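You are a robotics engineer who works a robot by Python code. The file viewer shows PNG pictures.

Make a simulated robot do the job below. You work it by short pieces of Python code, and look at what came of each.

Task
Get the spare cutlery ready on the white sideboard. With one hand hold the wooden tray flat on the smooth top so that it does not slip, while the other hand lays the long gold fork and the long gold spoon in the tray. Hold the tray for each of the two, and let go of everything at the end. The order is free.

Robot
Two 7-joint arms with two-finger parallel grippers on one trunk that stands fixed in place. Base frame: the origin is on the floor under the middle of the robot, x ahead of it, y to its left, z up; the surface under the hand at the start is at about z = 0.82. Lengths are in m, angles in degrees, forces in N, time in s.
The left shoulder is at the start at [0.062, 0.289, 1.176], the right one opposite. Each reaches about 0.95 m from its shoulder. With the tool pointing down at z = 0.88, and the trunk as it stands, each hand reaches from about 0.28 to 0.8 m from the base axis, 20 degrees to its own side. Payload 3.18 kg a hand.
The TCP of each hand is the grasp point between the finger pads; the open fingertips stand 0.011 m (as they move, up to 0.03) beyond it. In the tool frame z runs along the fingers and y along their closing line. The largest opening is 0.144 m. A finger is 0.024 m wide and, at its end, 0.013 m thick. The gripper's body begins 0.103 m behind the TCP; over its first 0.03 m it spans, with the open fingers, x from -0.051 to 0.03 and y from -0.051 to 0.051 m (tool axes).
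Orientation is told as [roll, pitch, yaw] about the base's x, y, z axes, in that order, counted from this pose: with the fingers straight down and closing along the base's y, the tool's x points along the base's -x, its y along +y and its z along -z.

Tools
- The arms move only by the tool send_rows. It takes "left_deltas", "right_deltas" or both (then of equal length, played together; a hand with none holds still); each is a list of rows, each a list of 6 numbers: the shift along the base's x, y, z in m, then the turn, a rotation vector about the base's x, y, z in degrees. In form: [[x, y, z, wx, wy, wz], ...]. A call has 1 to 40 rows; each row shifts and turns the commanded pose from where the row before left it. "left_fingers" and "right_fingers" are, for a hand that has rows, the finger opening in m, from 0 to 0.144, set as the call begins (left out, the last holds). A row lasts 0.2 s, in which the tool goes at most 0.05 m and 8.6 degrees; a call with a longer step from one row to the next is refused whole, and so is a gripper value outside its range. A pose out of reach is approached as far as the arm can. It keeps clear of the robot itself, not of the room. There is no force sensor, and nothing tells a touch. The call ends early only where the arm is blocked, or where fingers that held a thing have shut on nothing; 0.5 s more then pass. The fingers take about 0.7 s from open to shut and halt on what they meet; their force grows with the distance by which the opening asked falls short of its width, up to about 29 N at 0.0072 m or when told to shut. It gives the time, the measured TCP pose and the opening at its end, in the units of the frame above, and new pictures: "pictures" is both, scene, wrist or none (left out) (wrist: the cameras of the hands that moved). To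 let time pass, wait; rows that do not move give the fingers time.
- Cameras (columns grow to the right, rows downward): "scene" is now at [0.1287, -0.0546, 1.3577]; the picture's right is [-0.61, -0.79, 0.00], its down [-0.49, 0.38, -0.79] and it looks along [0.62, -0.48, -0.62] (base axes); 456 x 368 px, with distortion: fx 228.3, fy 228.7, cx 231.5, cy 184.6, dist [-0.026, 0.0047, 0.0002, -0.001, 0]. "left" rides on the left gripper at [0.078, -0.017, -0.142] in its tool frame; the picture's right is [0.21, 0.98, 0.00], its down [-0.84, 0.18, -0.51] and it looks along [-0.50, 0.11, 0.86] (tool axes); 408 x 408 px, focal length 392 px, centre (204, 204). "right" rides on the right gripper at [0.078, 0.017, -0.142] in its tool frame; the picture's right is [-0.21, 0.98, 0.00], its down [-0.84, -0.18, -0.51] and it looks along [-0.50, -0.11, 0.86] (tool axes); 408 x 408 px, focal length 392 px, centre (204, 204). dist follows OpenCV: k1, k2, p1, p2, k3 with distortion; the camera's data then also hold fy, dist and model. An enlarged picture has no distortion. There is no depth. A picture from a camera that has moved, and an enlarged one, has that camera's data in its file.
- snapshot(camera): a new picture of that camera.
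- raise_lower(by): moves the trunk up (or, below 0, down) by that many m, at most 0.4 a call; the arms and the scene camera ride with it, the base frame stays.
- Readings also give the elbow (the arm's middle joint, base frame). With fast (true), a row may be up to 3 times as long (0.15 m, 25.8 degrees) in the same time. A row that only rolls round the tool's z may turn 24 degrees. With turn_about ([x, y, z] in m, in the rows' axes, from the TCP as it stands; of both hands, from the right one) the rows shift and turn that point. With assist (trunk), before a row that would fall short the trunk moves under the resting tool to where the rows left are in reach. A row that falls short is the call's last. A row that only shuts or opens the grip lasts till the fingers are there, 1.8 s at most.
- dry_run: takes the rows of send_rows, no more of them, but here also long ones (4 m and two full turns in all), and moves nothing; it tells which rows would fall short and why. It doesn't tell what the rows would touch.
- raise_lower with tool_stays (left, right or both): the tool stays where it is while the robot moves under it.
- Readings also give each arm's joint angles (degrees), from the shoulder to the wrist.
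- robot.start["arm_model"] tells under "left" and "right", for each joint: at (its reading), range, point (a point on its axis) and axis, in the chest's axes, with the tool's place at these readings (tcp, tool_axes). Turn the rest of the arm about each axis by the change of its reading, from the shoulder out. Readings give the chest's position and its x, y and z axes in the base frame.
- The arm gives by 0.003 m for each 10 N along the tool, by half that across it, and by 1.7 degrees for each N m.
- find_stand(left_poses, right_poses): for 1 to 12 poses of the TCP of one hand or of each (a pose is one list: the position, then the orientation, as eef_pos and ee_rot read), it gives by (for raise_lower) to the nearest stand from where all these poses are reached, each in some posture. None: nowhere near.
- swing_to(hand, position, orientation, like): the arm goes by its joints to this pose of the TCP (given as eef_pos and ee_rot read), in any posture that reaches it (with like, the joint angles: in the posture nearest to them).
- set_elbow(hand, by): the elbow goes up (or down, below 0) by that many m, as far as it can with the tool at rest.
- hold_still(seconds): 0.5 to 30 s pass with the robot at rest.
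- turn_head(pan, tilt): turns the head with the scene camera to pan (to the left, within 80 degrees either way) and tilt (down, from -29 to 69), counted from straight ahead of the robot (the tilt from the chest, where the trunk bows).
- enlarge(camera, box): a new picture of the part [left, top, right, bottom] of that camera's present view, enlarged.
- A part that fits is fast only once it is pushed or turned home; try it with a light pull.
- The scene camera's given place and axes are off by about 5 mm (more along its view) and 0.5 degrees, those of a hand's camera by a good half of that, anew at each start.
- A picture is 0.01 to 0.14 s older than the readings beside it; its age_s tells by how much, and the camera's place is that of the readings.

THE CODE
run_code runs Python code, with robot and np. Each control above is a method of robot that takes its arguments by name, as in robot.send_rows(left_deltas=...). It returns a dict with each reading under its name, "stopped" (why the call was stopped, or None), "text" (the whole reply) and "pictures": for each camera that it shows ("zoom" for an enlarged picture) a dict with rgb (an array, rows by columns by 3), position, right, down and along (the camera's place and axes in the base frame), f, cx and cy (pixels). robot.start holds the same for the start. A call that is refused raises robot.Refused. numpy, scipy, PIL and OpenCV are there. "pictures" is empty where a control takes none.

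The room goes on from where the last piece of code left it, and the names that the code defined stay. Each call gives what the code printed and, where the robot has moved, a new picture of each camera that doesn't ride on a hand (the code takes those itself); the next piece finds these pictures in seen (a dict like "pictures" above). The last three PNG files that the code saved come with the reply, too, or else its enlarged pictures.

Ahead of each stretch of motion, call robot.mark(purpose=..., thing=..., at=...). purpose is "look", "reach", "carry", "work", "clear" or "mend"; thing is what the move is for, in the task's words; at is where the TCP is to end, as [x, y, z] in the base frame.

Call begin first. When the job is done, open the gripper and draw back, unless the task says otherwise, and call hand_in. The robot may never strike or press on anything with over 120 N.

Request:
begin()

```text
The code runs in /workdir/runs/start0.
time_s: 0.0
left_eef_pos: [0.4938, -0.0291, 1.1103]
left_ee_rot: [0.0, 0.1, 0.0]
left_grip_width: 0.1441
left_joint angles: [121.0, 5.0, -95.9, 82.3, -97.9, 110.5, -139.7]
left_elbow: [0.3857, 0.2886, 1.3445]
right_eef_pos: [0.1971, -0.696, 1.1167]
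right_ee_rot: [-0.1, -0.1, -0.1]
right_grip_width: 0.1435
right_joint angles: [109.5, 17.7, 66.1, 106.5, 23.0, 128.9, 3.9]
right_elbow: [0.3839, -0.4239, 1.2805]
trunk travel left (down, up): [-0.257, 0.113]
chest position: [0.0417, -0.0011, 1.1774]
chest axes: [[0.9984, 0.0004, -0.0559], [-0.0004, 1.0, 0.0], [0.0559, 0.0, 0.9984]]
head pan, tilt: [-37.9, 38.1]
at 0 s; pictures: scene
```

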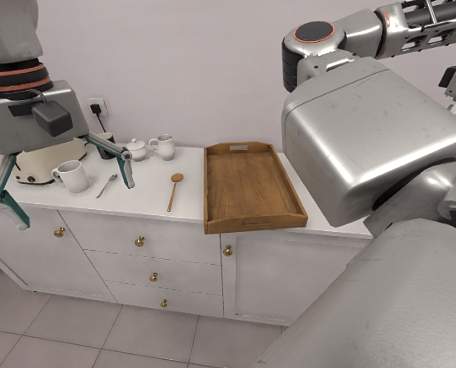

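```python
import numpy as np, cv2
from PIL import Image
print(robot.start.keys())
for k,v in robot.start.items():
    if k not in('pictures',): print(k, v)
p=robot.start['pictures']['scene']
print({k:v for k,v in p.items() if k!='rgb'})
def save(pic,name,scale=1):
    im=Image.fromarray(np.asarray(pic['rgb']).astype(np.uint8))
    if scale!=1: im=im.resize((int(im.width*scale),int(im.height*scale)),Image.LANCZOS)
    im.save(name)
z=robot.enlarge(camera='scene',box=[0,90,320,300])
print(z['text'])
Z0=z['pictures']['zoom']
print({k:v for k,v in Z0.items() if k!='rgb'},Z0['rgb'].shape)
save(Z0,'z0.png')
L0=robot.snapshot(camera='left')['pictures']['left']
R0=robot.snapshot(camera='right')['pictures']['right']
save(L0,'l0.png',2);save(R0,'r0.png',2)
```

```text
dict_keys(['stopped', 'text', 'time_s', 'left_eef_pos', 'left_ee_rot', 'left_grip_width', 'left_joint angles', 'left_elbow', 'right_eef_pos', 'right_ee_rot', 'right_grip_width', 'right_joint angles', 'right_elbow', 'trunk travel left (down, up)', 'chest position', 'chest axes', 'head pan, tilt', 'pictures', 'arm_model'])
stopped None
text time_s: 0.0
left_eef_pos: [0.4938, -0.0291, 1.1103]
left_ee_rot: [0.0, 0.1, 0.0]
left_grip_width: 0.1441
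left_joint angles: [121.0, 5.0, -95.9, 82.3, -97.9, 110.5, -139.7]
left_elbow: [0.3857, 0.2886, 1.3445]
right_eef_pos: [0.1971, -0.696, 1.1167]
right_ee_rot: [-0.1, -0.1, -0.1]
right_grip_width: 0.1435
right_joint angles: [109.5, 17.7, 66.1, 106.5, 23.0, 128.9, 3.9]
right_elbow: [0.3839, -0.4239, 1.2805]
trunk travel left (down, up): [-0.257, 0.113]
chest position: [0.0417, -0.0011, 1.1774]
chest axes: [[0.9984, 0.0004, -0.0559], [-0.0004, 1.0, 0.0], [0.0559, 0.0, 0.9984]]
head pan, tilt: [-37.9, 38.1]
time_s 0.0
left_eef_pos [0.4938, -0.0291, 1.1103]
left_ee_rot [0.0, 0.1, 0.0]
left_grip_width 0.1441
left_joint angles [121.0, 5.0, -95.9, 82.3, -97.9, 110.5, -139.7]
left_elbow [0.3857, 0.2886, 1.3445]
right_eef_pos [0.1971, -0.696, 1.1167]
right_ee_rot [-0.1, -0.1, -0.1]
right_grip_width 0.1435
right_joint angles [109.5, 17.7, 66.1, 106.5, 23.0, 128.9, 3.9]
right_elbow [0.3839, -0.4239, 1.2805]
trunk travel left (down, up) [-0.257, 0.113]
chest position [0.0417, -0.0011, 1.1774]
chest axes [[0.9984, 0.0004, -0.0559], [-0.0004, 1.0, 0.0], [0.0559, 0.0, 0.9984]]
head pan, tilt [-37.9, 38.1]
arm_model {'left': {'at': [121.0, 4.97, -95.88, 82.31, -97.93, 110.48, -139.69], 'range': [[-66.0, 170.0], [-23.0, 147.0], [-147.0, 147.0], [2.0, 144.0], [-164.0, 164.0], [-164.0, 164.0], [-172.0, 172.0]], 'point': [[0.02, 0.2156, 0.0], [0.02, 0.2886, 0.0], [0.1133, 0.298, 0.056], [0.3348, 0.2891, 0.1854], [0.3865, 0.1916, 0.2043], [0.4413, -0.0302, 0.2101], [0.4444, -0.0302, 0.1552]], 'axis': [[0.0, -1.0, 0.0], [-0.515, 0.0, 0.8572], [-0.854, -0.0866, -0.5131], [0.5047, 0.102, -0.8572], [-0.2397, 0.9705, -0.0256], [0.5311, 0.6606, 0.5307], [-0.0559, 0.0, 0.9984]], 'slides': [False, False, False, False, False, False, False], 'tcp': [0.4553, -0.0302, -0.0405], 'tool_axes': [[-0.9984, -0.0004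, -0.0559], [-0.0004, 1.0, 0.0], [0.0559, 0.0, -0.9984]]}, 'right': {'at': [109.53, 17.72, 66.09, 106.46, 23.01, 128.94, 3.89], 'range': [[-66.0, 170.0], [-23.0, 147.0], [-147.0, 147.0], [2.0, 144.0], [-164.0, 164.0], [-164.0, 164.0], [-172.0, 172.0]], 'point': [[0.02, -0.2157, 0.0], [0.02, -0.2886, 0.0], [0.118, -0.3218, 0.0348], [0.3344, -0.4266, 0.125], [0.2894, -0.524, 0.1572], [0.1442, -0.6951, 0.1999], [0.1472, -0.6952, 0.1449]], 'axis': [[0.0, -1.0, 0.0], [0.3344, 0.0, -0.9424], [0.8978, -0.3043, 0.3185], [0.1895, -0.386, -0.9028], [-0.6357, -0.749, 0.1868], [0.0864, -0.8646, -0.495], [0.0559, -0.0013, -0.9984]], 'slides': [False, False, False, False, False, False, False], 'tcp': [0.1582, -0.6954, -0.0508], 'tool_axes': [[-0.9984, 0.0001, -0.0559], [0.0002, 1.0, -0.0013], [0.0559, -0.0013, -0.9984]]}}
{'position': array([ 0.1287, -0.0546,  1.3577]), 'right': array([-0.6139, -0.7894,  0.    ]), 'down': array([-0.4876,  0.3792, -0.7864]), 'along': array([ 0.6208, -0.4828, -0.6177]), 'f': 228.3, 'cx': 231.5, 'cy': 184.6, 'fy': 228.7, 'dist': array([-0.026 ,  0.0047,  0.0002, -0.001 ,  0.    ]), 'model': 'radial', 'age_s': 0.042}
1.40 times; it has an f, cx and cy of its own
{'position': array([ 0.1287, -0.0546,  1.3577]), 'right': array([-0.6139, -0.7894,  0.    ]), 'down': array([-0.4876,  0.3792, -0.7864]), 'along': array([ 0.6208, -0.4828, -0.6177]), 'f': 318.9, 'cx': 330.8, 'cy': 171.3, 'age_s': 0.042} (373, 456, 3)
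at 0 s; pictures: z0.png, l0.png, r0.png
```

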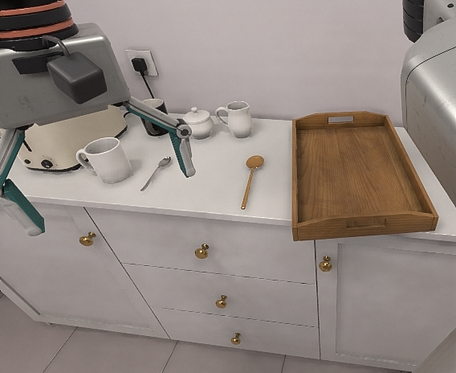

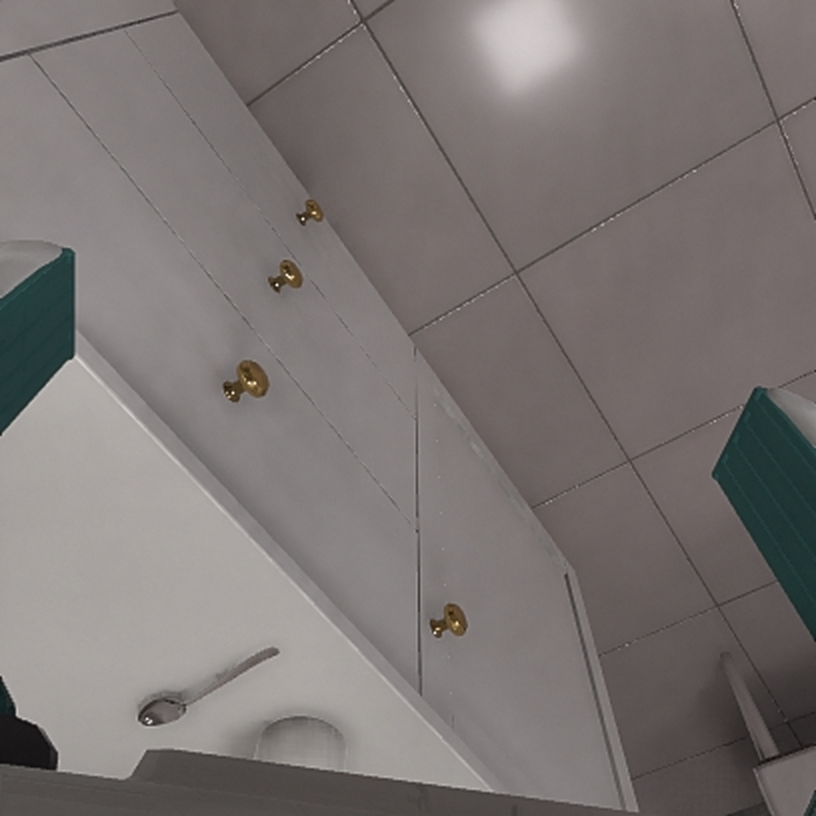

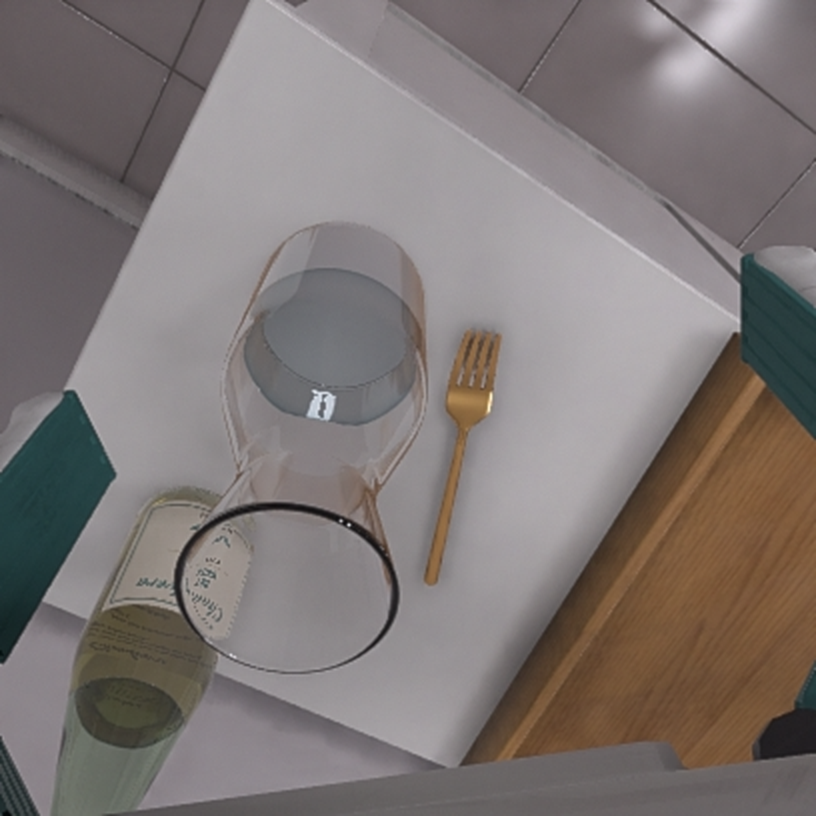

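```python
def ray(p,u,v):
    x=(u-p['cx'])/p['f']; y=(v-p['cy'])/p.get('fy',p['f'])
    if 'dist' in p and p['dist'] is not None:
        K=np.array([[p['f'],0,p['cx']],[0,p.get('fy',p['f']),p['cy']],[0,0,1]])
        x,y=cv2.undistortPoints(np.array([[[u,v]]],float),K,np.array(p['dist'],float))[0,0]
    d=x*np.array(p['right'])+y*np.array(p['down'])+np.array(p['along'])
    return np.array(p['position'],float),d/np.linalg.norm(d)
def onz(p,u,v,z=0.82):
    o,d=ray(p,u,v); return o+d*(z-o[2])/d[2]
def proj(p,P):
    P=np.asarray(P,float); D=P-np.array(p['position'])
    zz=D@np.array(p['along']); x=D@np.array(p['right'])/zz; y=D@np.array(p['down'])/zz
    if 'dist' in p and p['dist'] is not None:
        k1,k2,p1,p2,k3=p['dist']; r2=x*x+y*y; k=1+k1*r2+k2*r2*r2+k3*r2**3
        x,y=x*k+2*p1*x*y+p2*(r2+2*x*x), y*k+p1*(r2+2*y*y)+2*p2*x*y
    return np.stack([p['cx']+p['f']*x,p['cy']+p.get('fy',p['f'])*y],-1)
def tri(obs):
    A=np.zeros((3,3));b=np.zeros(3);rs=[]
    for p,u,v in obs:
        o,d=ray(p,u,v);M=np.eye(3)-np.outer(d,d);A+=M;b+=M@o;rs.append((o,M))
    X=np.linalg.solve(A,b)
    return X,[float(np.linalg.norm(M@(X-o))) for o,M in rs]
def ortho(p,z,xr,yr,res=0.001,grid=0.05):
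    xs=np.arange(xr[1],xr[0],-res); ys=np.arange(yr[1],yr[0],-res)
    X,Y=np.meshgrid(xs,ys,indexing='ij')
    uv=proj(p,np.stack([X,Y,np.full_like(X,z)],-1)).astype(np.float32)
    im=cv2.remap(np.asarray(p['rgb']).astype(np.uint8),uv[...,0],uv[...,1],cv2.INTER_CUBIC)
    im=np.ascontiguousarray(im); ov=im.copy()
    for x in np.arange(np.ceil(xr[0]/grid)*grid,xr[1],grid):
        r=int(round((xr[1]-x)/res)); cv2.line(ov,(0,r),(im.shape[1],r),(0,120,255),1); cv2.putText(im,'%.2f'%x,(2,r-2),0,0.4,(255,0,0),1);cv2.putText(ov,'%.2f'%x,(2,r-2),0,0.4,(255,0,0),1)
    for y in np.arange(np.ceil(yr[0]/grid)*grid,yr[1],grid):
        c=int(round((yr[1]-y)/res)); cv2.line(ov,(c,0),(c,im.shape[0]),(0,120,255),1); cv2.putText(im,'%.2f'%y,(c+2,12),0,0.4,(255,0,0),1);cv2.putText(ov,'%.2f'%y,(c+2,12),0,0.4,(255,0,0),1)
    return (0.7*im+0.3*ov).astype(np.uint8)
np.set_printoptions(precision=4,suppress=True)
S0=robot.start['pictures']['scene']
for P in (L0,R0): print({k:v for k,v in P.items() if k!='rgb'})
Zs=robot.enlarge(camera='scene',box=[140,160,216,222])['pictures']['zoom']
Zt=robot.enlarge(camera='scene',box=[185,132,320,240])['pictures']['zoom']
save(Zs,'zs.png',2);save(Zt,'zt.png',2)
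Image.fromarray(ortho(R0,0.82,(-0.25,0.5),(-1.1,-0.35))).save('o1.png')
```

```text
{'position': array([ 0.4156, -0.0469,  1.2527]), 'right': array([-0.2094,  0.9778, -0.0006]), 'down': array([0.8424, 0.1807, 0.5077]), 'along': array([ 0.4965,  0.1058, -0.8616]), 'f': 391.8, 'cx': 204.0, 'cy': 204.0, 'age_s': 0.015}
{'position': array([ 0.1187, -0.6802,  1.2593]), 'right': array([ 0.2089,  0.9779, -0.0014]), 'down': array([ 0.842 , -0.1792,  0.5087]), 'along': array([ 0.4972, -0.1074, -0.8609]), 'f': 391.8, 'cx': 204.0, 'cy': 204.0, 'age_s': 0.028}
at 0 s; pictures: zs.png, zt.png, o1.png
```

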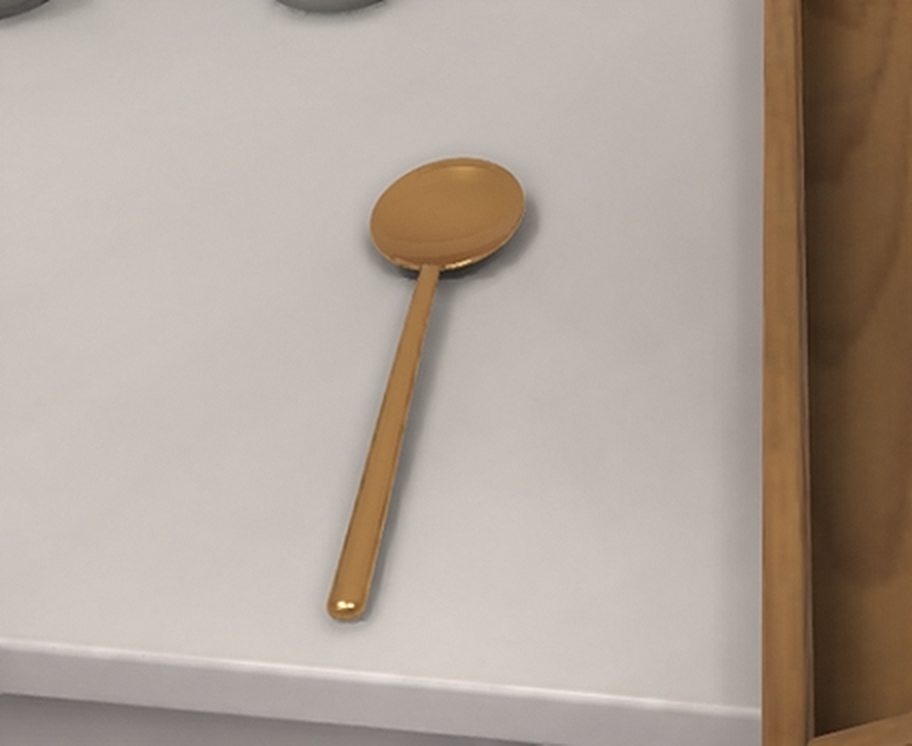

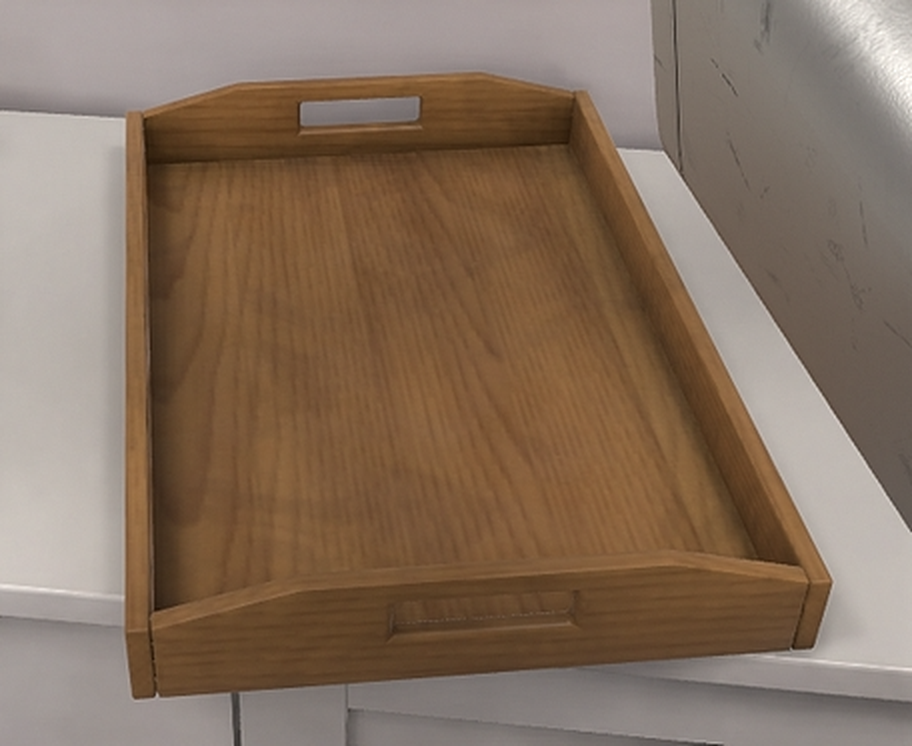

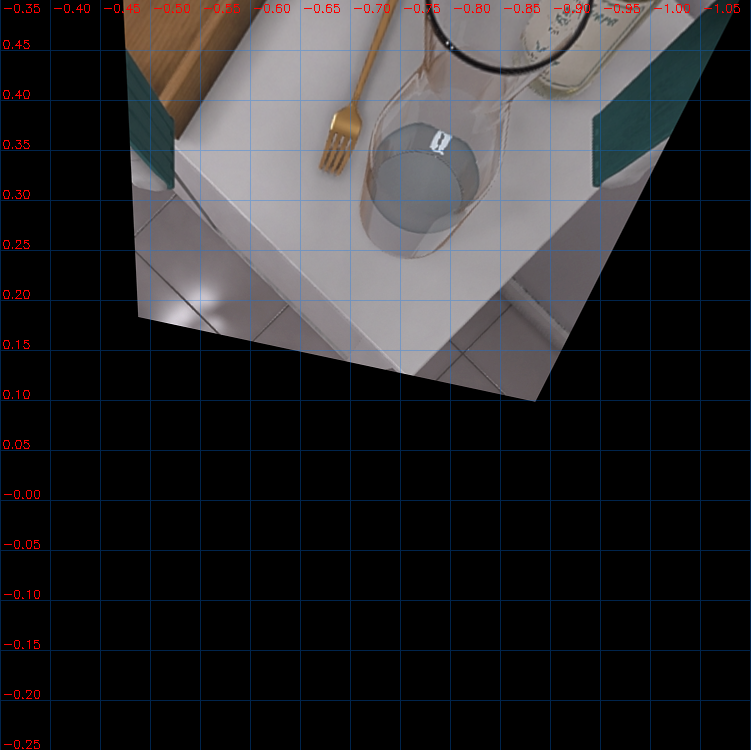

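```python
Image.fromarray(ortho(R0,0.82,(0.1,0.9),(-1.15,-0.35))).save('o1.png')
Image.fromarray(ortho(Z0,0.82,(0.2,1.2),(-0.85,0.25))).save('o2.png')
Image.fromarray(ortho(L0,0.82,(0.4,1.2),(-0.45,0.35))).save('o3.png')
```

```text
at 0 s; pictures: o1.png, o2.png, o3.png
```

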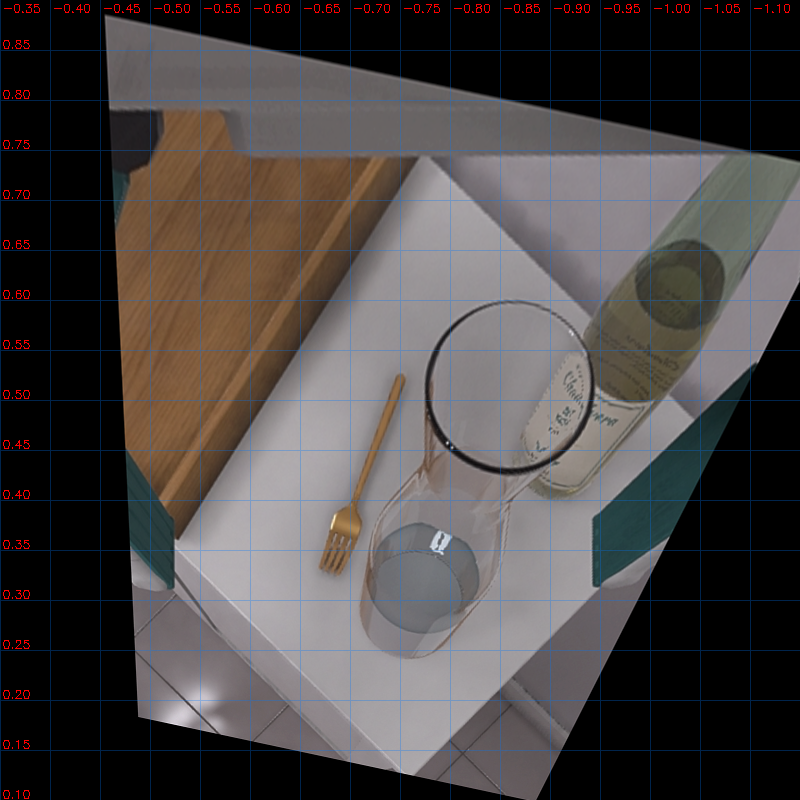

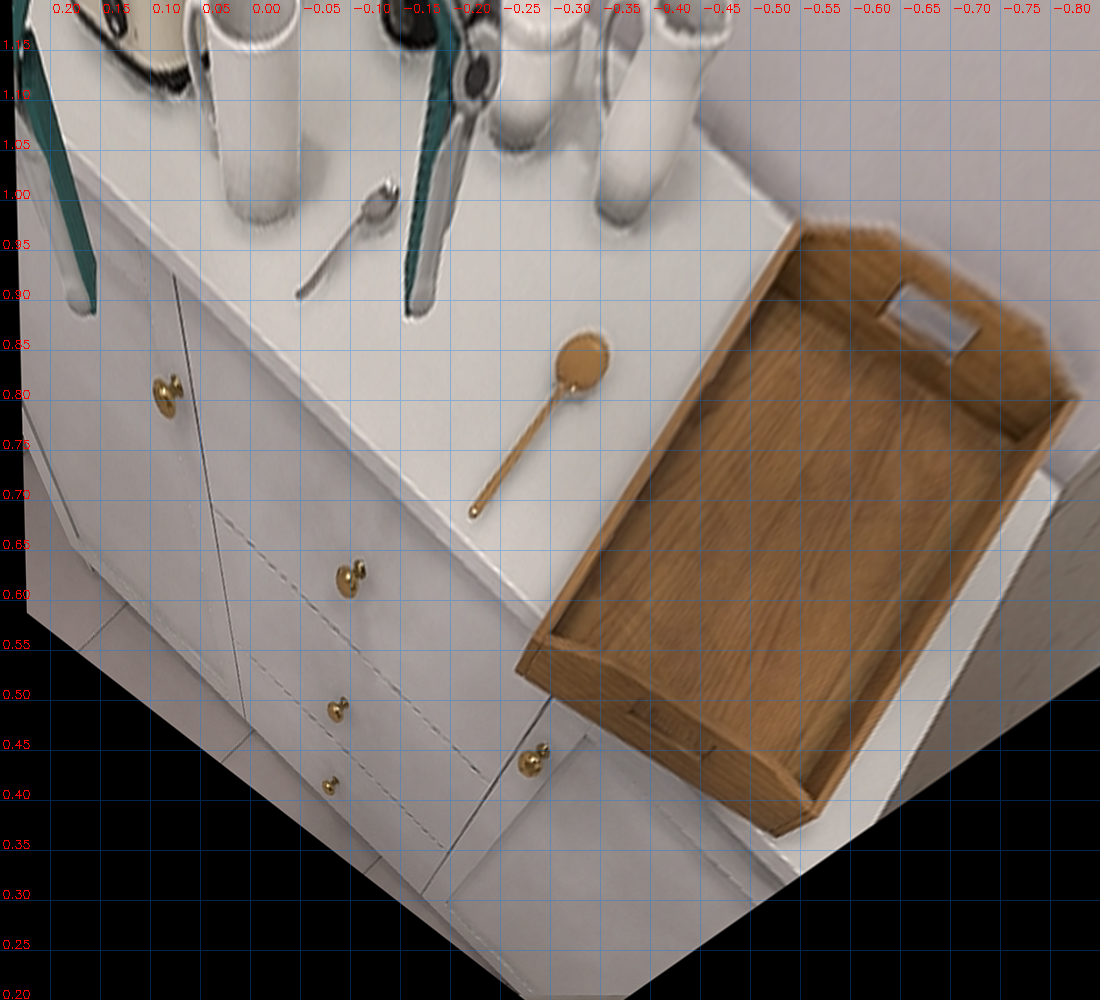

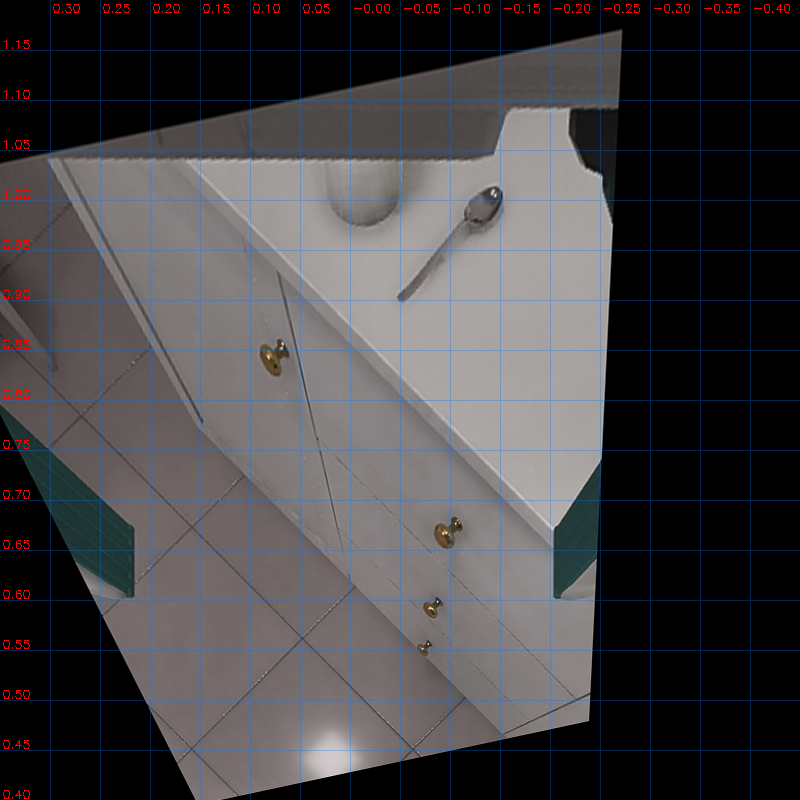

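```python
Zc=robot.enlarge(camera='scene',box=[190,185,266,246])['pictures']['zoom']
Zf=robot.enlarge(camera='right',box=[160,155,304,299])['pictures']['zoom']
Zr=robot.enlarge(camera='right',box=[300,130,408,238])['pictures']['zoom']
save(Zc,'a.png',2);save(Zf,'b.png',2);save(Zr,'c.png',2)
from scipy.optimize import least_squares
def traypts(q,z0=0.82):
    x,y,a,L,W,H,t,fl=q
    d=np.array([np.cos(a),np.sin(a),0]); n=np.array([np.sin(a),-np.cos(a),0]); k=np.array([0,0,1.]); o=np.array([x,y,z0])
    return np.array([o,o+H*k,o+W*n,o+W*n+H*k,o+L*d+H*k,o+L*d+W*n+H*k,o+t*n+H*k,o+(W-t)*n+H*k,o+(L-t)*d+t*n+fl*k,o+(L-t)*d+(W-t)*n+fl*k])
uv=np.array([(133,698),(125,630),(815,648),(831,582),(126,112),(586,91),(151,628),(809,583),(148,164),(570,143)])/2
r=least_squares(lambda q:(proj(Zt,traypts(q))-uv).ravel(),[0.53,-0.267,-0.57,0.46,0.31,0.05,0.01,0.01])
print(r.x,np.degrees(r.x[2]),np.abs(r.fun).max()); print(traypts(r.x)); TQ=r.x
for n,u,v in [('end',345,612),('neck',430,268),('bowl',448,213),('tip',465,158),('e1',329,600),('e2',367,604),('n1',420,270),('n2',439,272)]:
    print(n,onz(Zs,u/2,v/2,0.826))
```

```text
[ 0.5281 -0.264  -0.5658  0.456   0.3105  0.0435  0.011   0.0092] -32.41811507965902 1.3553800743892452
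[[ 0.5281 -0.264   0.82  ]
 [ 0.5281 -0.264   0.8635]
 [ 0.3617 -0.5261  0.82  ]
 [ 0.3617 -0.5261  0.8635]
 [ 0.9131 -0.5085  0.8635]
 [ 0.7466 -0.7706  0.8635]
 [ 0.5222 -0.2733  0.8635]
 [ 0.3676 -0.5168  0.8635]
 [ 0.8979 -0.5119  0.8292]
 [ 0.7433 -0.7554  0.8292]]
end [ 0.6789 -0.2207  0.826 ]
neck [ 0.8054 -0.3108  0.826 ]
bowl [ 0.8286 -0.3292  0.826 ]
tip [ 0.8533 -0.3483  0.826 ]
e1 [ 0.6859 -0.2192  0.826 ]
e2 [ 0.678  -0.2268  0.826 ]
n1 [ 0.8064 -0.3078  0.826 ]
n2 [ 0.8017 -0.3121  0.826 ]
at 0 s; pictures: a.png, b.png, c.png
```

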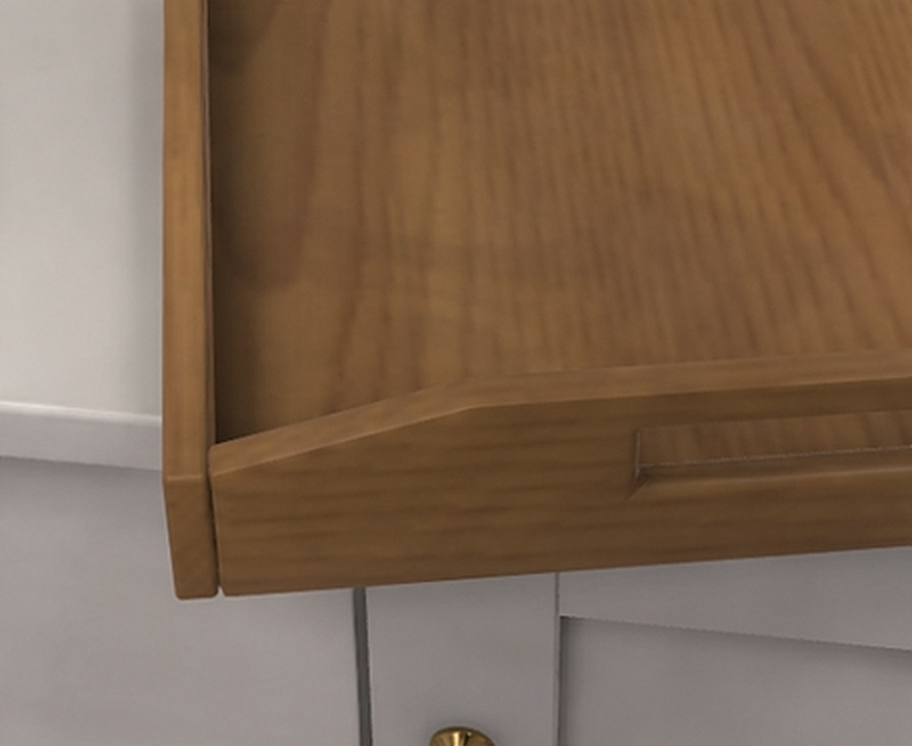

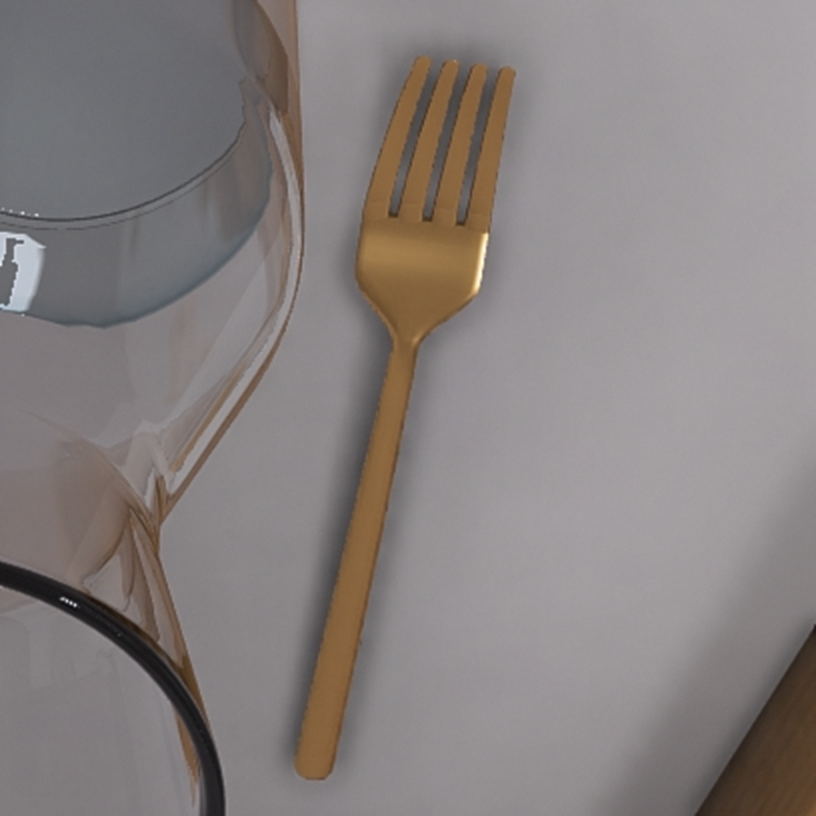

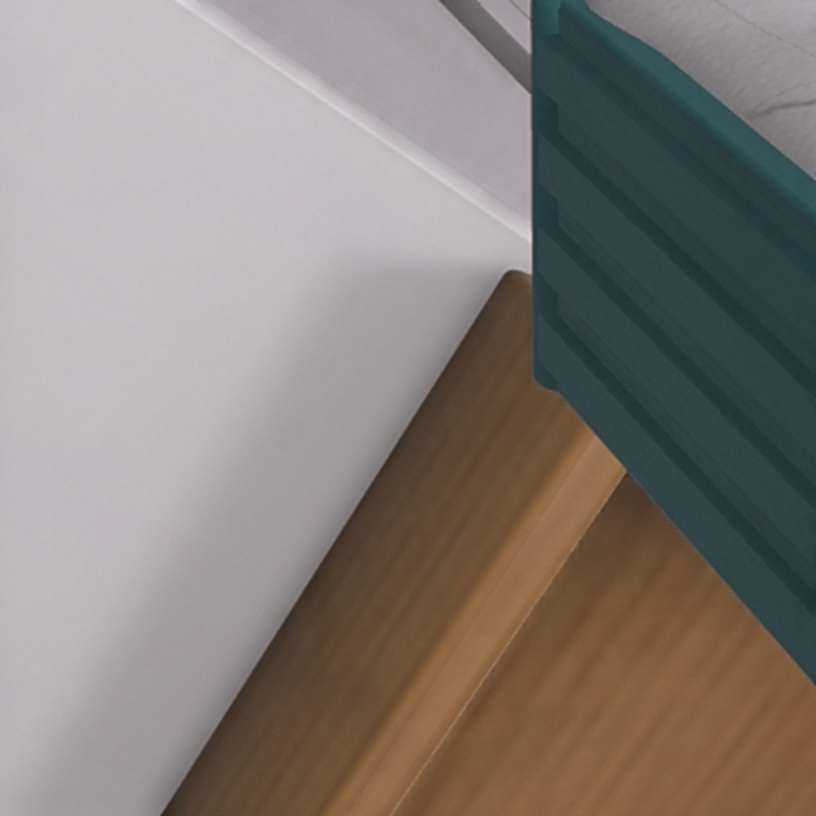

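```python
print('corner',tri([(Zr,508/2,268/2),(Zt,817/2,649/2)]), onz(Zr,254,134), onz(Zr,162/2,815/2))
print('top inner edge',onz(Zr,625/2,472/2,0.8635),onz(Zr,392/2,815/2,0.8635))
for n,u,v in [('end',313,778),('neck',405,345),('tines',466,62),('e1',296,755),('e2',336,762),('n1',390,360),('n2',415,364)]:
    print(n,onz(Zf,u/2,v/2,0.826))
# carafe
print('carafe base far edge',onz(R0,345/2,221/2),onz(R0,272/2,258/2),onz(R0,415/2,268/2))
for z in (1.04,1.06,1.08): print(z,[onz(R0,u/2,v/2,z) for u,v in [(176,580),(399,592),(280,503),(292,673)]])
print('bottle',onz(R0,185/2,486/2),onz(R0,140/2,512/2),onz(R0,235/2,510/2))
from scipy.spatial.transform import Rotation as Rot
AM=robot.start['arm_model']
def fk(side,q,st=None):
    st=st or robot.start
    m=AM[side]; Rm=np.eye(3); t=np.zeros(3); pts=[];axs=[]
    for i in range(7):
        p=np.array(m['point'][i]); a=np.array(m['axis'][i]); a=a/np.linalg.norm(a)
        pts.append(Rm@p+t); axs.append(Rm@a)
        Ri=Rot.from_rotvec(a*np.radians(q[i]-m['at'][i])).as_matrix()
        t=t+Rm@(p-Ri@p); Rm=Rm@Ri
    C=np.array(st['chest axes']).T; c=np.array(st['chest position'])
    tcp=C@(Rm@np.array(m['tcp'])+t)+c
    return tcp, C@Rm@np.array(m['tool_axes']).T, np.array(pts)@C.T+c
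for s in ('left','right'): print(fk(s,AM[s]['at']))
RD=np.diag([-1.,1,-1])
def ori(yaw,tilt=0,roll=0):
    # tilt>0: fingers point along the yaw direction
    return Rot.from_euler('xyz',[roll,-tilt,yaw],degrees=True).as_matrix()@RD
def rpy(R): return Rot.from_matrix(R@RD.T).as_euler('xyz',degrees=True)
def Rof(e): return Rot.from_euler('xyz',e,degrees=True).as_matrix()@RD
def row(p0,R0_,p1,R1): return list(np.array(p1)-np.array(p0))+list(Rot.from_matrix(R1@R0_.T).as_rotvec(degrees=True))
ST=robot.start
def cur(s): return np.array(ST[s+'_eef_pos']),Rof(ST[s+'_ee_rot'])
```

```text
corner (array([ 0.36  , -0.5271,  0.82  ]), [0.00030134069859118114, 0.00030134069859118467]) [ 0.3604 -0.5271  0.82  ] [ 0.4587 -0.5887  0.82  ]
top inner edge [ 0.375  -0.5249  0.8635] [ 0.4328 -0.561   0.8635]
end [ 0.521  -0.7497  0.826 ]
neck [ 0.3941 -0.7029  0.826 ]
tines [ 0.3261 -0.6776  0.826 ]
e1 [ 0.5123 -0.7525  0.826 ]
e2 [ 0.5168 -0.7428  0.826 ]
n1 [ 0.3974 -0.707   0.826 ]
n2 [ 0.3997 -0.7015  0.826 ]
carafe base far edge [ 0.2437 -0.7443  0.82  ] [ 0.2562 -0.7915  0.82  ] [ 0.2796 -0.711   0.82  ]
1.04 [array([ 0.3003, -0.808 ,  1.04  ]), array([ 0.3235, -0.7277,  1.04  ]), array([ 0.2738, -0.7595,  1.04  ]), array([ 0.3579, -0.7798,  1.04  ])]
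1.06 [array([ 0.2838, -0.7963,  1.06  ]), array([ 0.3049, -0.7234,  1.06  ]), array([ 0.2597, -0.7523,  1.06  ]), array([ 0.336 , -0.7707,  1.06  ])]
1.08 [array([ 0.2672, -0.7847,  1.08  ]), array([ 0.2862, -0.7191,  1.08  ]), array([ 0.2455, -0.745 ,  1.08  ]), array([ 0.3142, -0.7616,  1.08  ])]
bottle [ 0.4016 -0.8991  0.82  ] [ 0.4165 -0.9382  0.82  ] [ 0.4288 -0.8719  0.82  ]
(array([ 0.494 , -0.0311,  1.1115]), array([[-0.9999, -0.0008, -0.    ],
       [-0.0008,  1.    ,  0.    ],
       [-0.    ,  0.    , -0.9999]]), array([[ 0.0616,  0.2145,  1.1763],
       [ 0.0616,  0.2875,  1.1763],
       [ 0.1578,  0.2969,  1.227 ],
       [ 0.3862,  0.2881,  1.3438],
       [ 0.4389,  0.1907,  1.3598],
       [ 0.4941, -0.0311,  1.3625],
       [ 0.4941, -0.0311,  1.3075]]))
(array([ 0.1971, -0.6964,  1.1178]), array([[-0.9999, -0.0003,  0.    ],
       [-0.0003,  1.    , -0.0013],
       [-0.    , -0.0013, -0.9999]]), array([[ 0.0618, -0.2168,  1.1763],
       [ 0.0618, -0.2897,  1.1763],
       [ 0.1616, -0.3229,  1.2055],
       [ 0.3827, -0.4276,  1.2835],
       [ 0.3396, -0.525 ,  1.3182],
       [ 0.1971, -0.6961,  1.3689],
       [ 0.197 , -0.6962,  1.3138]]))
at 0 s; pictures: none, as the robot has not moved
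```

```python
Zg=robot.enlarge(camera='scene',box=[0,0,200,240])['pictures']['zoom']; save(Zg,'a.png',2.5)
Zh=robot.enlarge(camera='scene',box=[240,0,456,300])['pictures']['zoom']; save(Zh,'b.png',2.5)
ta=-32.3; d=np.array([np.cos(np.radians(ta)),np.sin(np.radians(ta)),0]); n=np.array([d[1],-d[0],0]); k=np.array([0,0,1.])
O=np.array([0.5275,-0.2645,0.82])
pl,Rl=cur('left'); pr,Rr=cur('right')
for tilt in (45,60):
    G=O+0.065*d+0.0055*n+0.034*k
    print(G,tilt,robot.dry_run(left_deltas=[row(pl,Rl,G+0.06*k,ori(ta,tilt)),[0,0,-0.06,0,0,0]])['text'])
F=np.array([0.44,-0.72,0.835]); Sg=np.array([0.775,-0.289,0.835])
print(robot.dry_run(right_deltas=[row(pr,Rr,F+0.28*k,ori(-20)),[0,0,-0.28,0,0,0]])['text'])
for tilt in (10,20,30):
    print(tilt,robot.dry_run(right_deltas=[row(pr,Rr,F+0.28*k,ori(-20)),row(F+0.28*k,ori(-20),Sg+0.1*k,ori(-36,tilt)),[0,0,-0.1,0,0,0]])['text'])
```

```text
[ 0.5795 -0.3039  0.854 ] 45 left hand would fall short: row 1, 2 (row 1: the arm would meet the robot's body; short by 0.027 m and 4.0 degrees; no clear posture reaches the last pose from here; it does with the tool turned by [-9.0, 6.0, -11.0] degrees about the base axes; with assist the robot looks for a place from which the rows are in reach)
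[ 0.5795 -0.3039  0.854 ] 60 left hand would fall short: row 1, 2 (row 1: the arm would meet the robot's body; short by 0.043 m and 8.0 degrees; no clear posture reaches the last pose from here; it does with the tool turned by [-6.0, 4.0, -13.0] degrees about the base axes; with assist the robot looks for a place from which the rows are in reach)
every row is in reach
10 right hand would fall short: row 2, 3 (row 2: the arm would meet the robot's body; short by 0.269 m and 9.0 degrees; another posture of the arm reaches the last pose; with assist the robot looks for a place from which the rows are in reach)
20 right hand would fall short: row 2, 3 (row 2: the arm would meet the robot's body; short by 0.304 m and 14.0 degrees; another posture of the arm reaches the last pose; with assist the robot looks for a place from which the rows are in reach)
30 right hand would fall short: row 2, 3 (row 2: the arm would meet the robot's body; short by 0.326 m and 19.0 degrees; another posture of the arm reaches the last pose; with assist the robot looks for a place from which the rows are in reach)
at 0 s; pictures: scene, a.png, b.png
```

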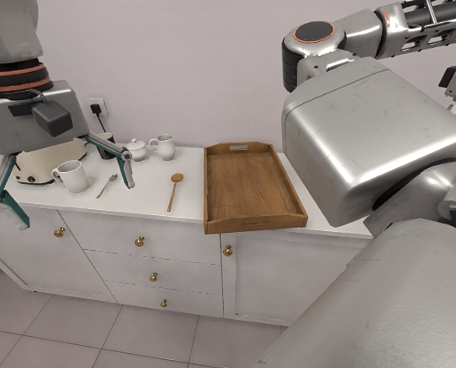

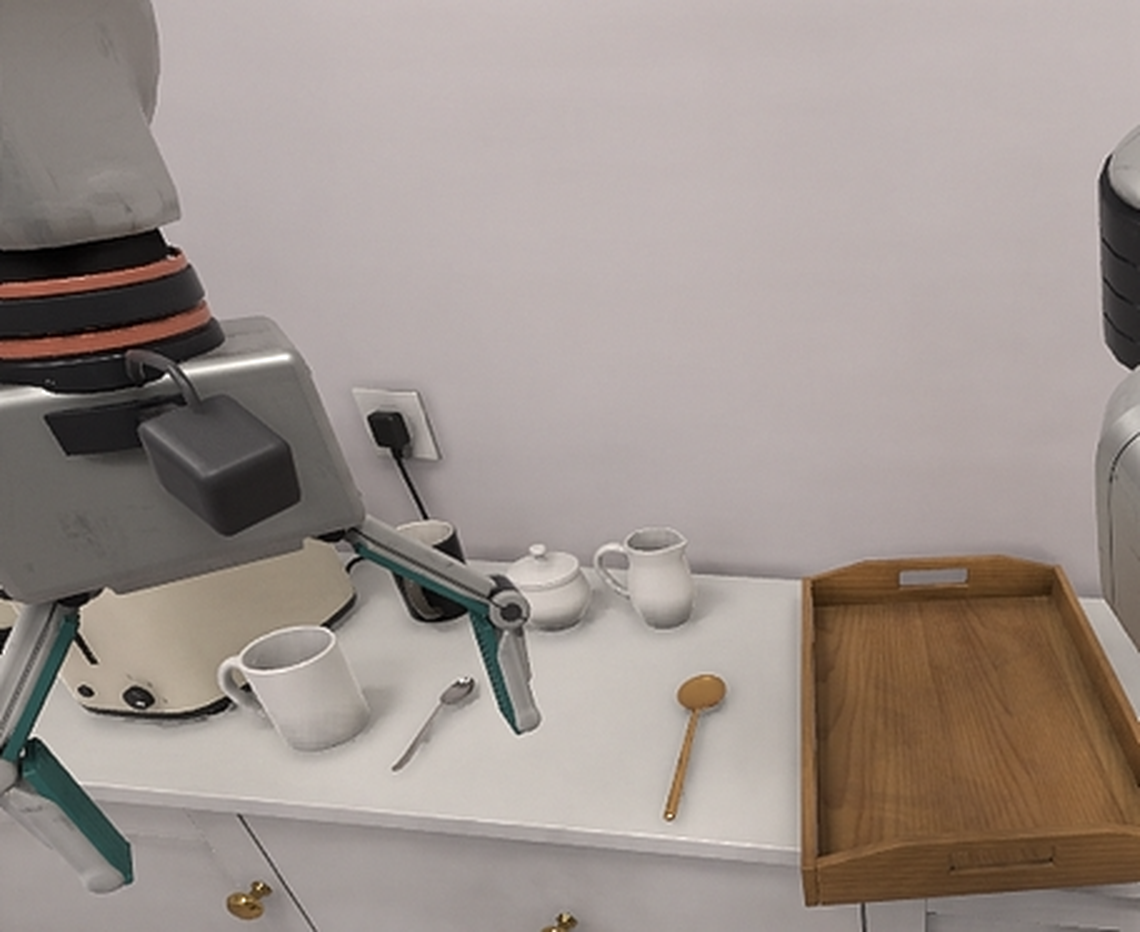

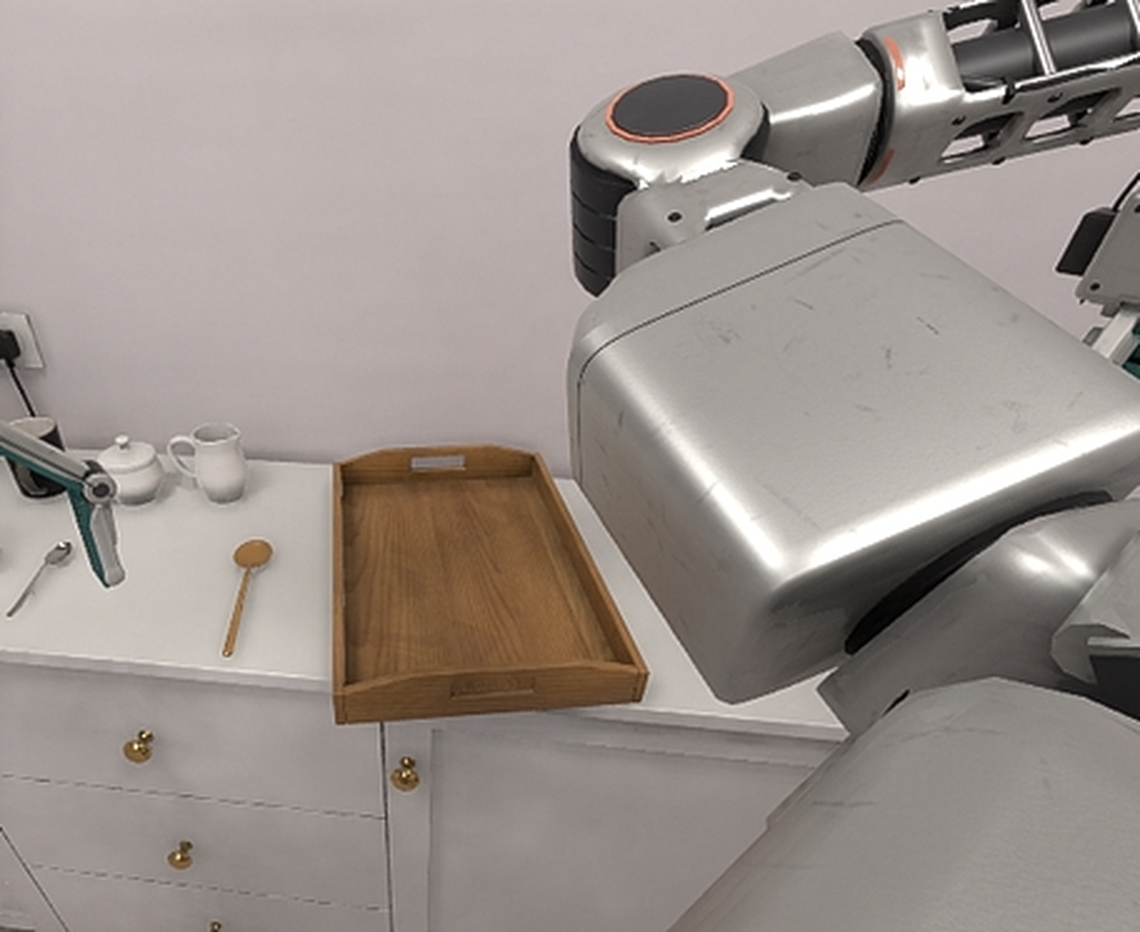

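```python
import time
t0=time.time()
for s in (0.035,0.05):
  for tilt in (20,35,50,65):
    G=O+s*d+0.0055*n+0.036*k
    print('side',s,tilt,robot.dry_run(left_deltas=[row(pl,Rl,G+0.04*k,ori(ta,tilt)),[0,0,-0.04,0,0,0]])['text'])
for s in (0.035,):
  for tilt in (20,35,50,65):
    G=O+0.0055*d+s*n+0.04*k
    print('end',s,tilt,robot.dry_run(left_deltas=[row(pl,Rl,G+0.04*k,ori(ta-90,tilt)),[0,0,-0.04,0,0,0]])['text'])
    print('end flip',s,tilt,robot.dry_run(left_deltas=[row(pl,Rl,G+0.04*k,ori(ta+90,-tilt)),[0,0,-0.04,0,0,0]])['text'])
print(time.time()-t0)
```

```text
side 0.035 20 left hand would fall short: row 1, 2 (row 1: the arm would meet the robot's body; short by 0.096 m and 10.0 degrees; no clear posture reaches the last pose from here; it does with the tool turned by [-28.0, -7.0, -7.0] degrees about the base axes; with assist the robot looks for a place from which the rows are in reach)
side 0.035 35 left hand would fall short: row 1, 2 (row 1: the arm would meet the robot's body; short by 0.031 m and 4.0 degrees; no clear posture reaches the last pose from here; it does with the tool turned by [-10.0, 7.0, -9.0] degrees about the base axes; with assist the robot looks for a place from which the rows are in reach)
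side 0.035 50 left hand would fall short: row 1, 2 (row 1: the arm would meet the robot's body; short by 0.006 m and 1.0 degrees; no clear posture reaches the last pose from here; it does with the tool turned by [-8.0, 5.0, -12.0] degrees about the base axes; with assist the robot looks for a place from which the rows are in reach)
side 0.035 65 left hand would fall short: row 1, 2 (row 1: the arm would meet the robot's body; short by 0.066 m and 14.0 degrees; no clear posture reaches the last pose from here; it does with the tool turned by [-5.0, 3.0, -14.0] degrees about the base axes; with assist the robot looks for a place from which the rows are in reach)
side 0.05 20 left hand would fall short: row 1, 2 (row 1: the arm would meet the robot's body; short by 0.111 m and 12.0 degrees; no clear posture reaches the last pose from here; it does with the tool turned by [-28.0, -7.0, -7.0] degrees about the base axes; with assist the robot looks for a place from which the rows are in reach)
side 0.05 35 left hand would fall short: row 1, 2 (row 1: the arm would meet the robot's body; short by 0.049 m and 7.0 degrees; no clear posture reaches the last pose from here; it does with the tool turned by [-10.0, 7.0, -9.0] degrees about the base axes; with assist the robot looks for a place from which the rows are in reach)
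side 0.05 50 left hand would fall short: row 1, 2 (row 1: the arm would meet the robot's body; short by 0.005 m and 1.0 degrees; no clear posture reaches the last pose from here; it does with the tool turned by [-8.0, 5.0, -12.0] degrees about the base axes; with assist the robot looks for a place from which the rows are in reach)
side 0.05 65 left hand would fall short: row 1, 2 (row 1: the arm would meet the robot's body; short by 0.066 m and 13.0 degrees; no clear posture reaches the last pose from here; it does with the tool turned by [-5.0, 3.0, -14.0] degrees about the base axes; with assist the robot looks for a place from which the rows are in reach)
end 0.035 20 left hand would fall short: row 1, 2 (row 1: joint 7 at its end (1 is at the shoulder); short by 0.216 m and 78.0 degrees; no clear posture reaches the last pose from here; it does with the tool turned by [-29.0, -6.0, 7.0] degrees about the base axes; with assist the robot looks for a place from which the rows are in reach)
end flip 0.035 20 left hand would fall short: row 1, 2 (row 1: the arm would meet the robot's body; short by 0.127 m and 22.0 degrees; no clear posture reaches the last pose from here; it does with the tool turned by [-15.0, -24.0, 10.0] degrees about the base axes; with assist the robot looks for a place from which the rows are in reach)
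end 0.035 35 left hand would fall short: row 1, 2 (row 1: joint 7 at its end (1 is at the shoulder); short by 0.198 m and 73.0 degrees; no clear posture reaches the last pose from here; it does with the tool turned by [-13.0, -21.0, 17.0] degrees about the base axes; with assist the robot looks for a place from which the rows are in reach)
end flip 0.035 35 left hand would fall short: row 1, 2 (row 1: the arm would meet the robot's body; short by 0.083 m and 16.0 degrees; no clear posture reaches the last pose from here; it does with the tool turned by [-13.0, -21.0, 17.0] degrees about the base axes; with assist the robot looks for a place from which the rows are in reach)
end 0.035 50 left hand would fall short: row 1, 2 (row 1: joint 7 at its end (1 is at the shoulder); short by 0.176 m and 67.0 degrees; the last pose is in reach with the trunk moved by -0.15 m; with assist the robot looks for a place from which the rows are in reach)
end flip 0.035 50 left hand would fall short: row 1, 2 (row 1: the arm would meet the robot's body; short by 0.075 m and 16.0 degrees; the last pose is in reach with the trunk moved by -0.15 m; with assist the robot looks for a place from which the rows are in reach)
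end 0.035 65 left hand would fall short: row 1, 2 (row 1: joint 7 at its end (1 is at the shoulder); short by 0.167 m and 65.0 degrees; the last pose is in reach with the trunk moved by -0.15 m; with assist the robot looks for a place from which the rows are in reach)
end flip 0.035 65 left hand would fall short: row 1, 2 (row 1: the arm would meet the robot's body; short by 0.069 m and 16.0 degrees; the last pose is in reach with the trunk moved by -0.15 m; with assist the robot looks for a place from which the rows are in reach)
4.259400367736816
at 0 s; pictures: scene
```

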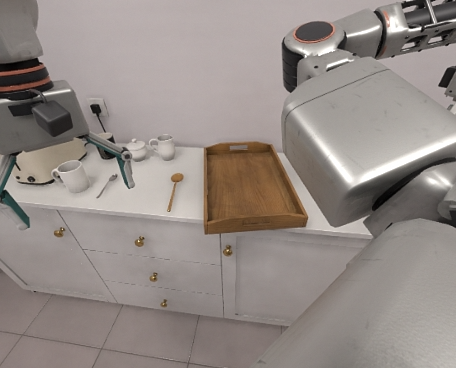

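```python
Rq=ori(-55,50)
r=robot.find_stand(left_poses=[list(np.array([0.45,-0.15,1.02])+0.251*Rq[:,2])+list(rpy(Rq))])
print(r)
ys=[-0.08,-0.11,-0.14,-0.16,-0.18,-0.20]
print(ys)
for x in (0.35,0.4,0.45,0.5,0.55,0.6,0.65,0.7):
    out=[]
    for y in ys:
        r=robot.find_stand(left_poses=[list(np.array([x,y,1.02])+0.251*Rq[:,2])+list(rpy(Rq))])
        out.append(r.get('by',r['text'][:40]) if isinstance(r,dict) else r)
    print(x,out)
```

```text
{'stopped': None, 'text': 'by: -0.1', 'by': -0.1, 'pictures': {}}
[-0.08, -0.11, -0.14, -0.16, -0.18, -0.2]
0.35 [0.0, 0.0, 0.0, None, None, None]
0.4 [0.0, 0.0, 0.0, 0.0, None, None]
0.45 [0.0, -0.1, -0.1, -0.1, None, None]
0.5 [-0.1, -0.1, -0.2, -0.1, None, None]
0.55 [-0.2, -0.2, -0.2, -0.1, None, None]
0.6 [-0.2, -0.2, -0.1, None, None, None]
0.65 [-0.2, -0.2, None, None, None, None]
0.7 [-0.2, None, None, None, None, None]
at 0 s; pictures: scene
```

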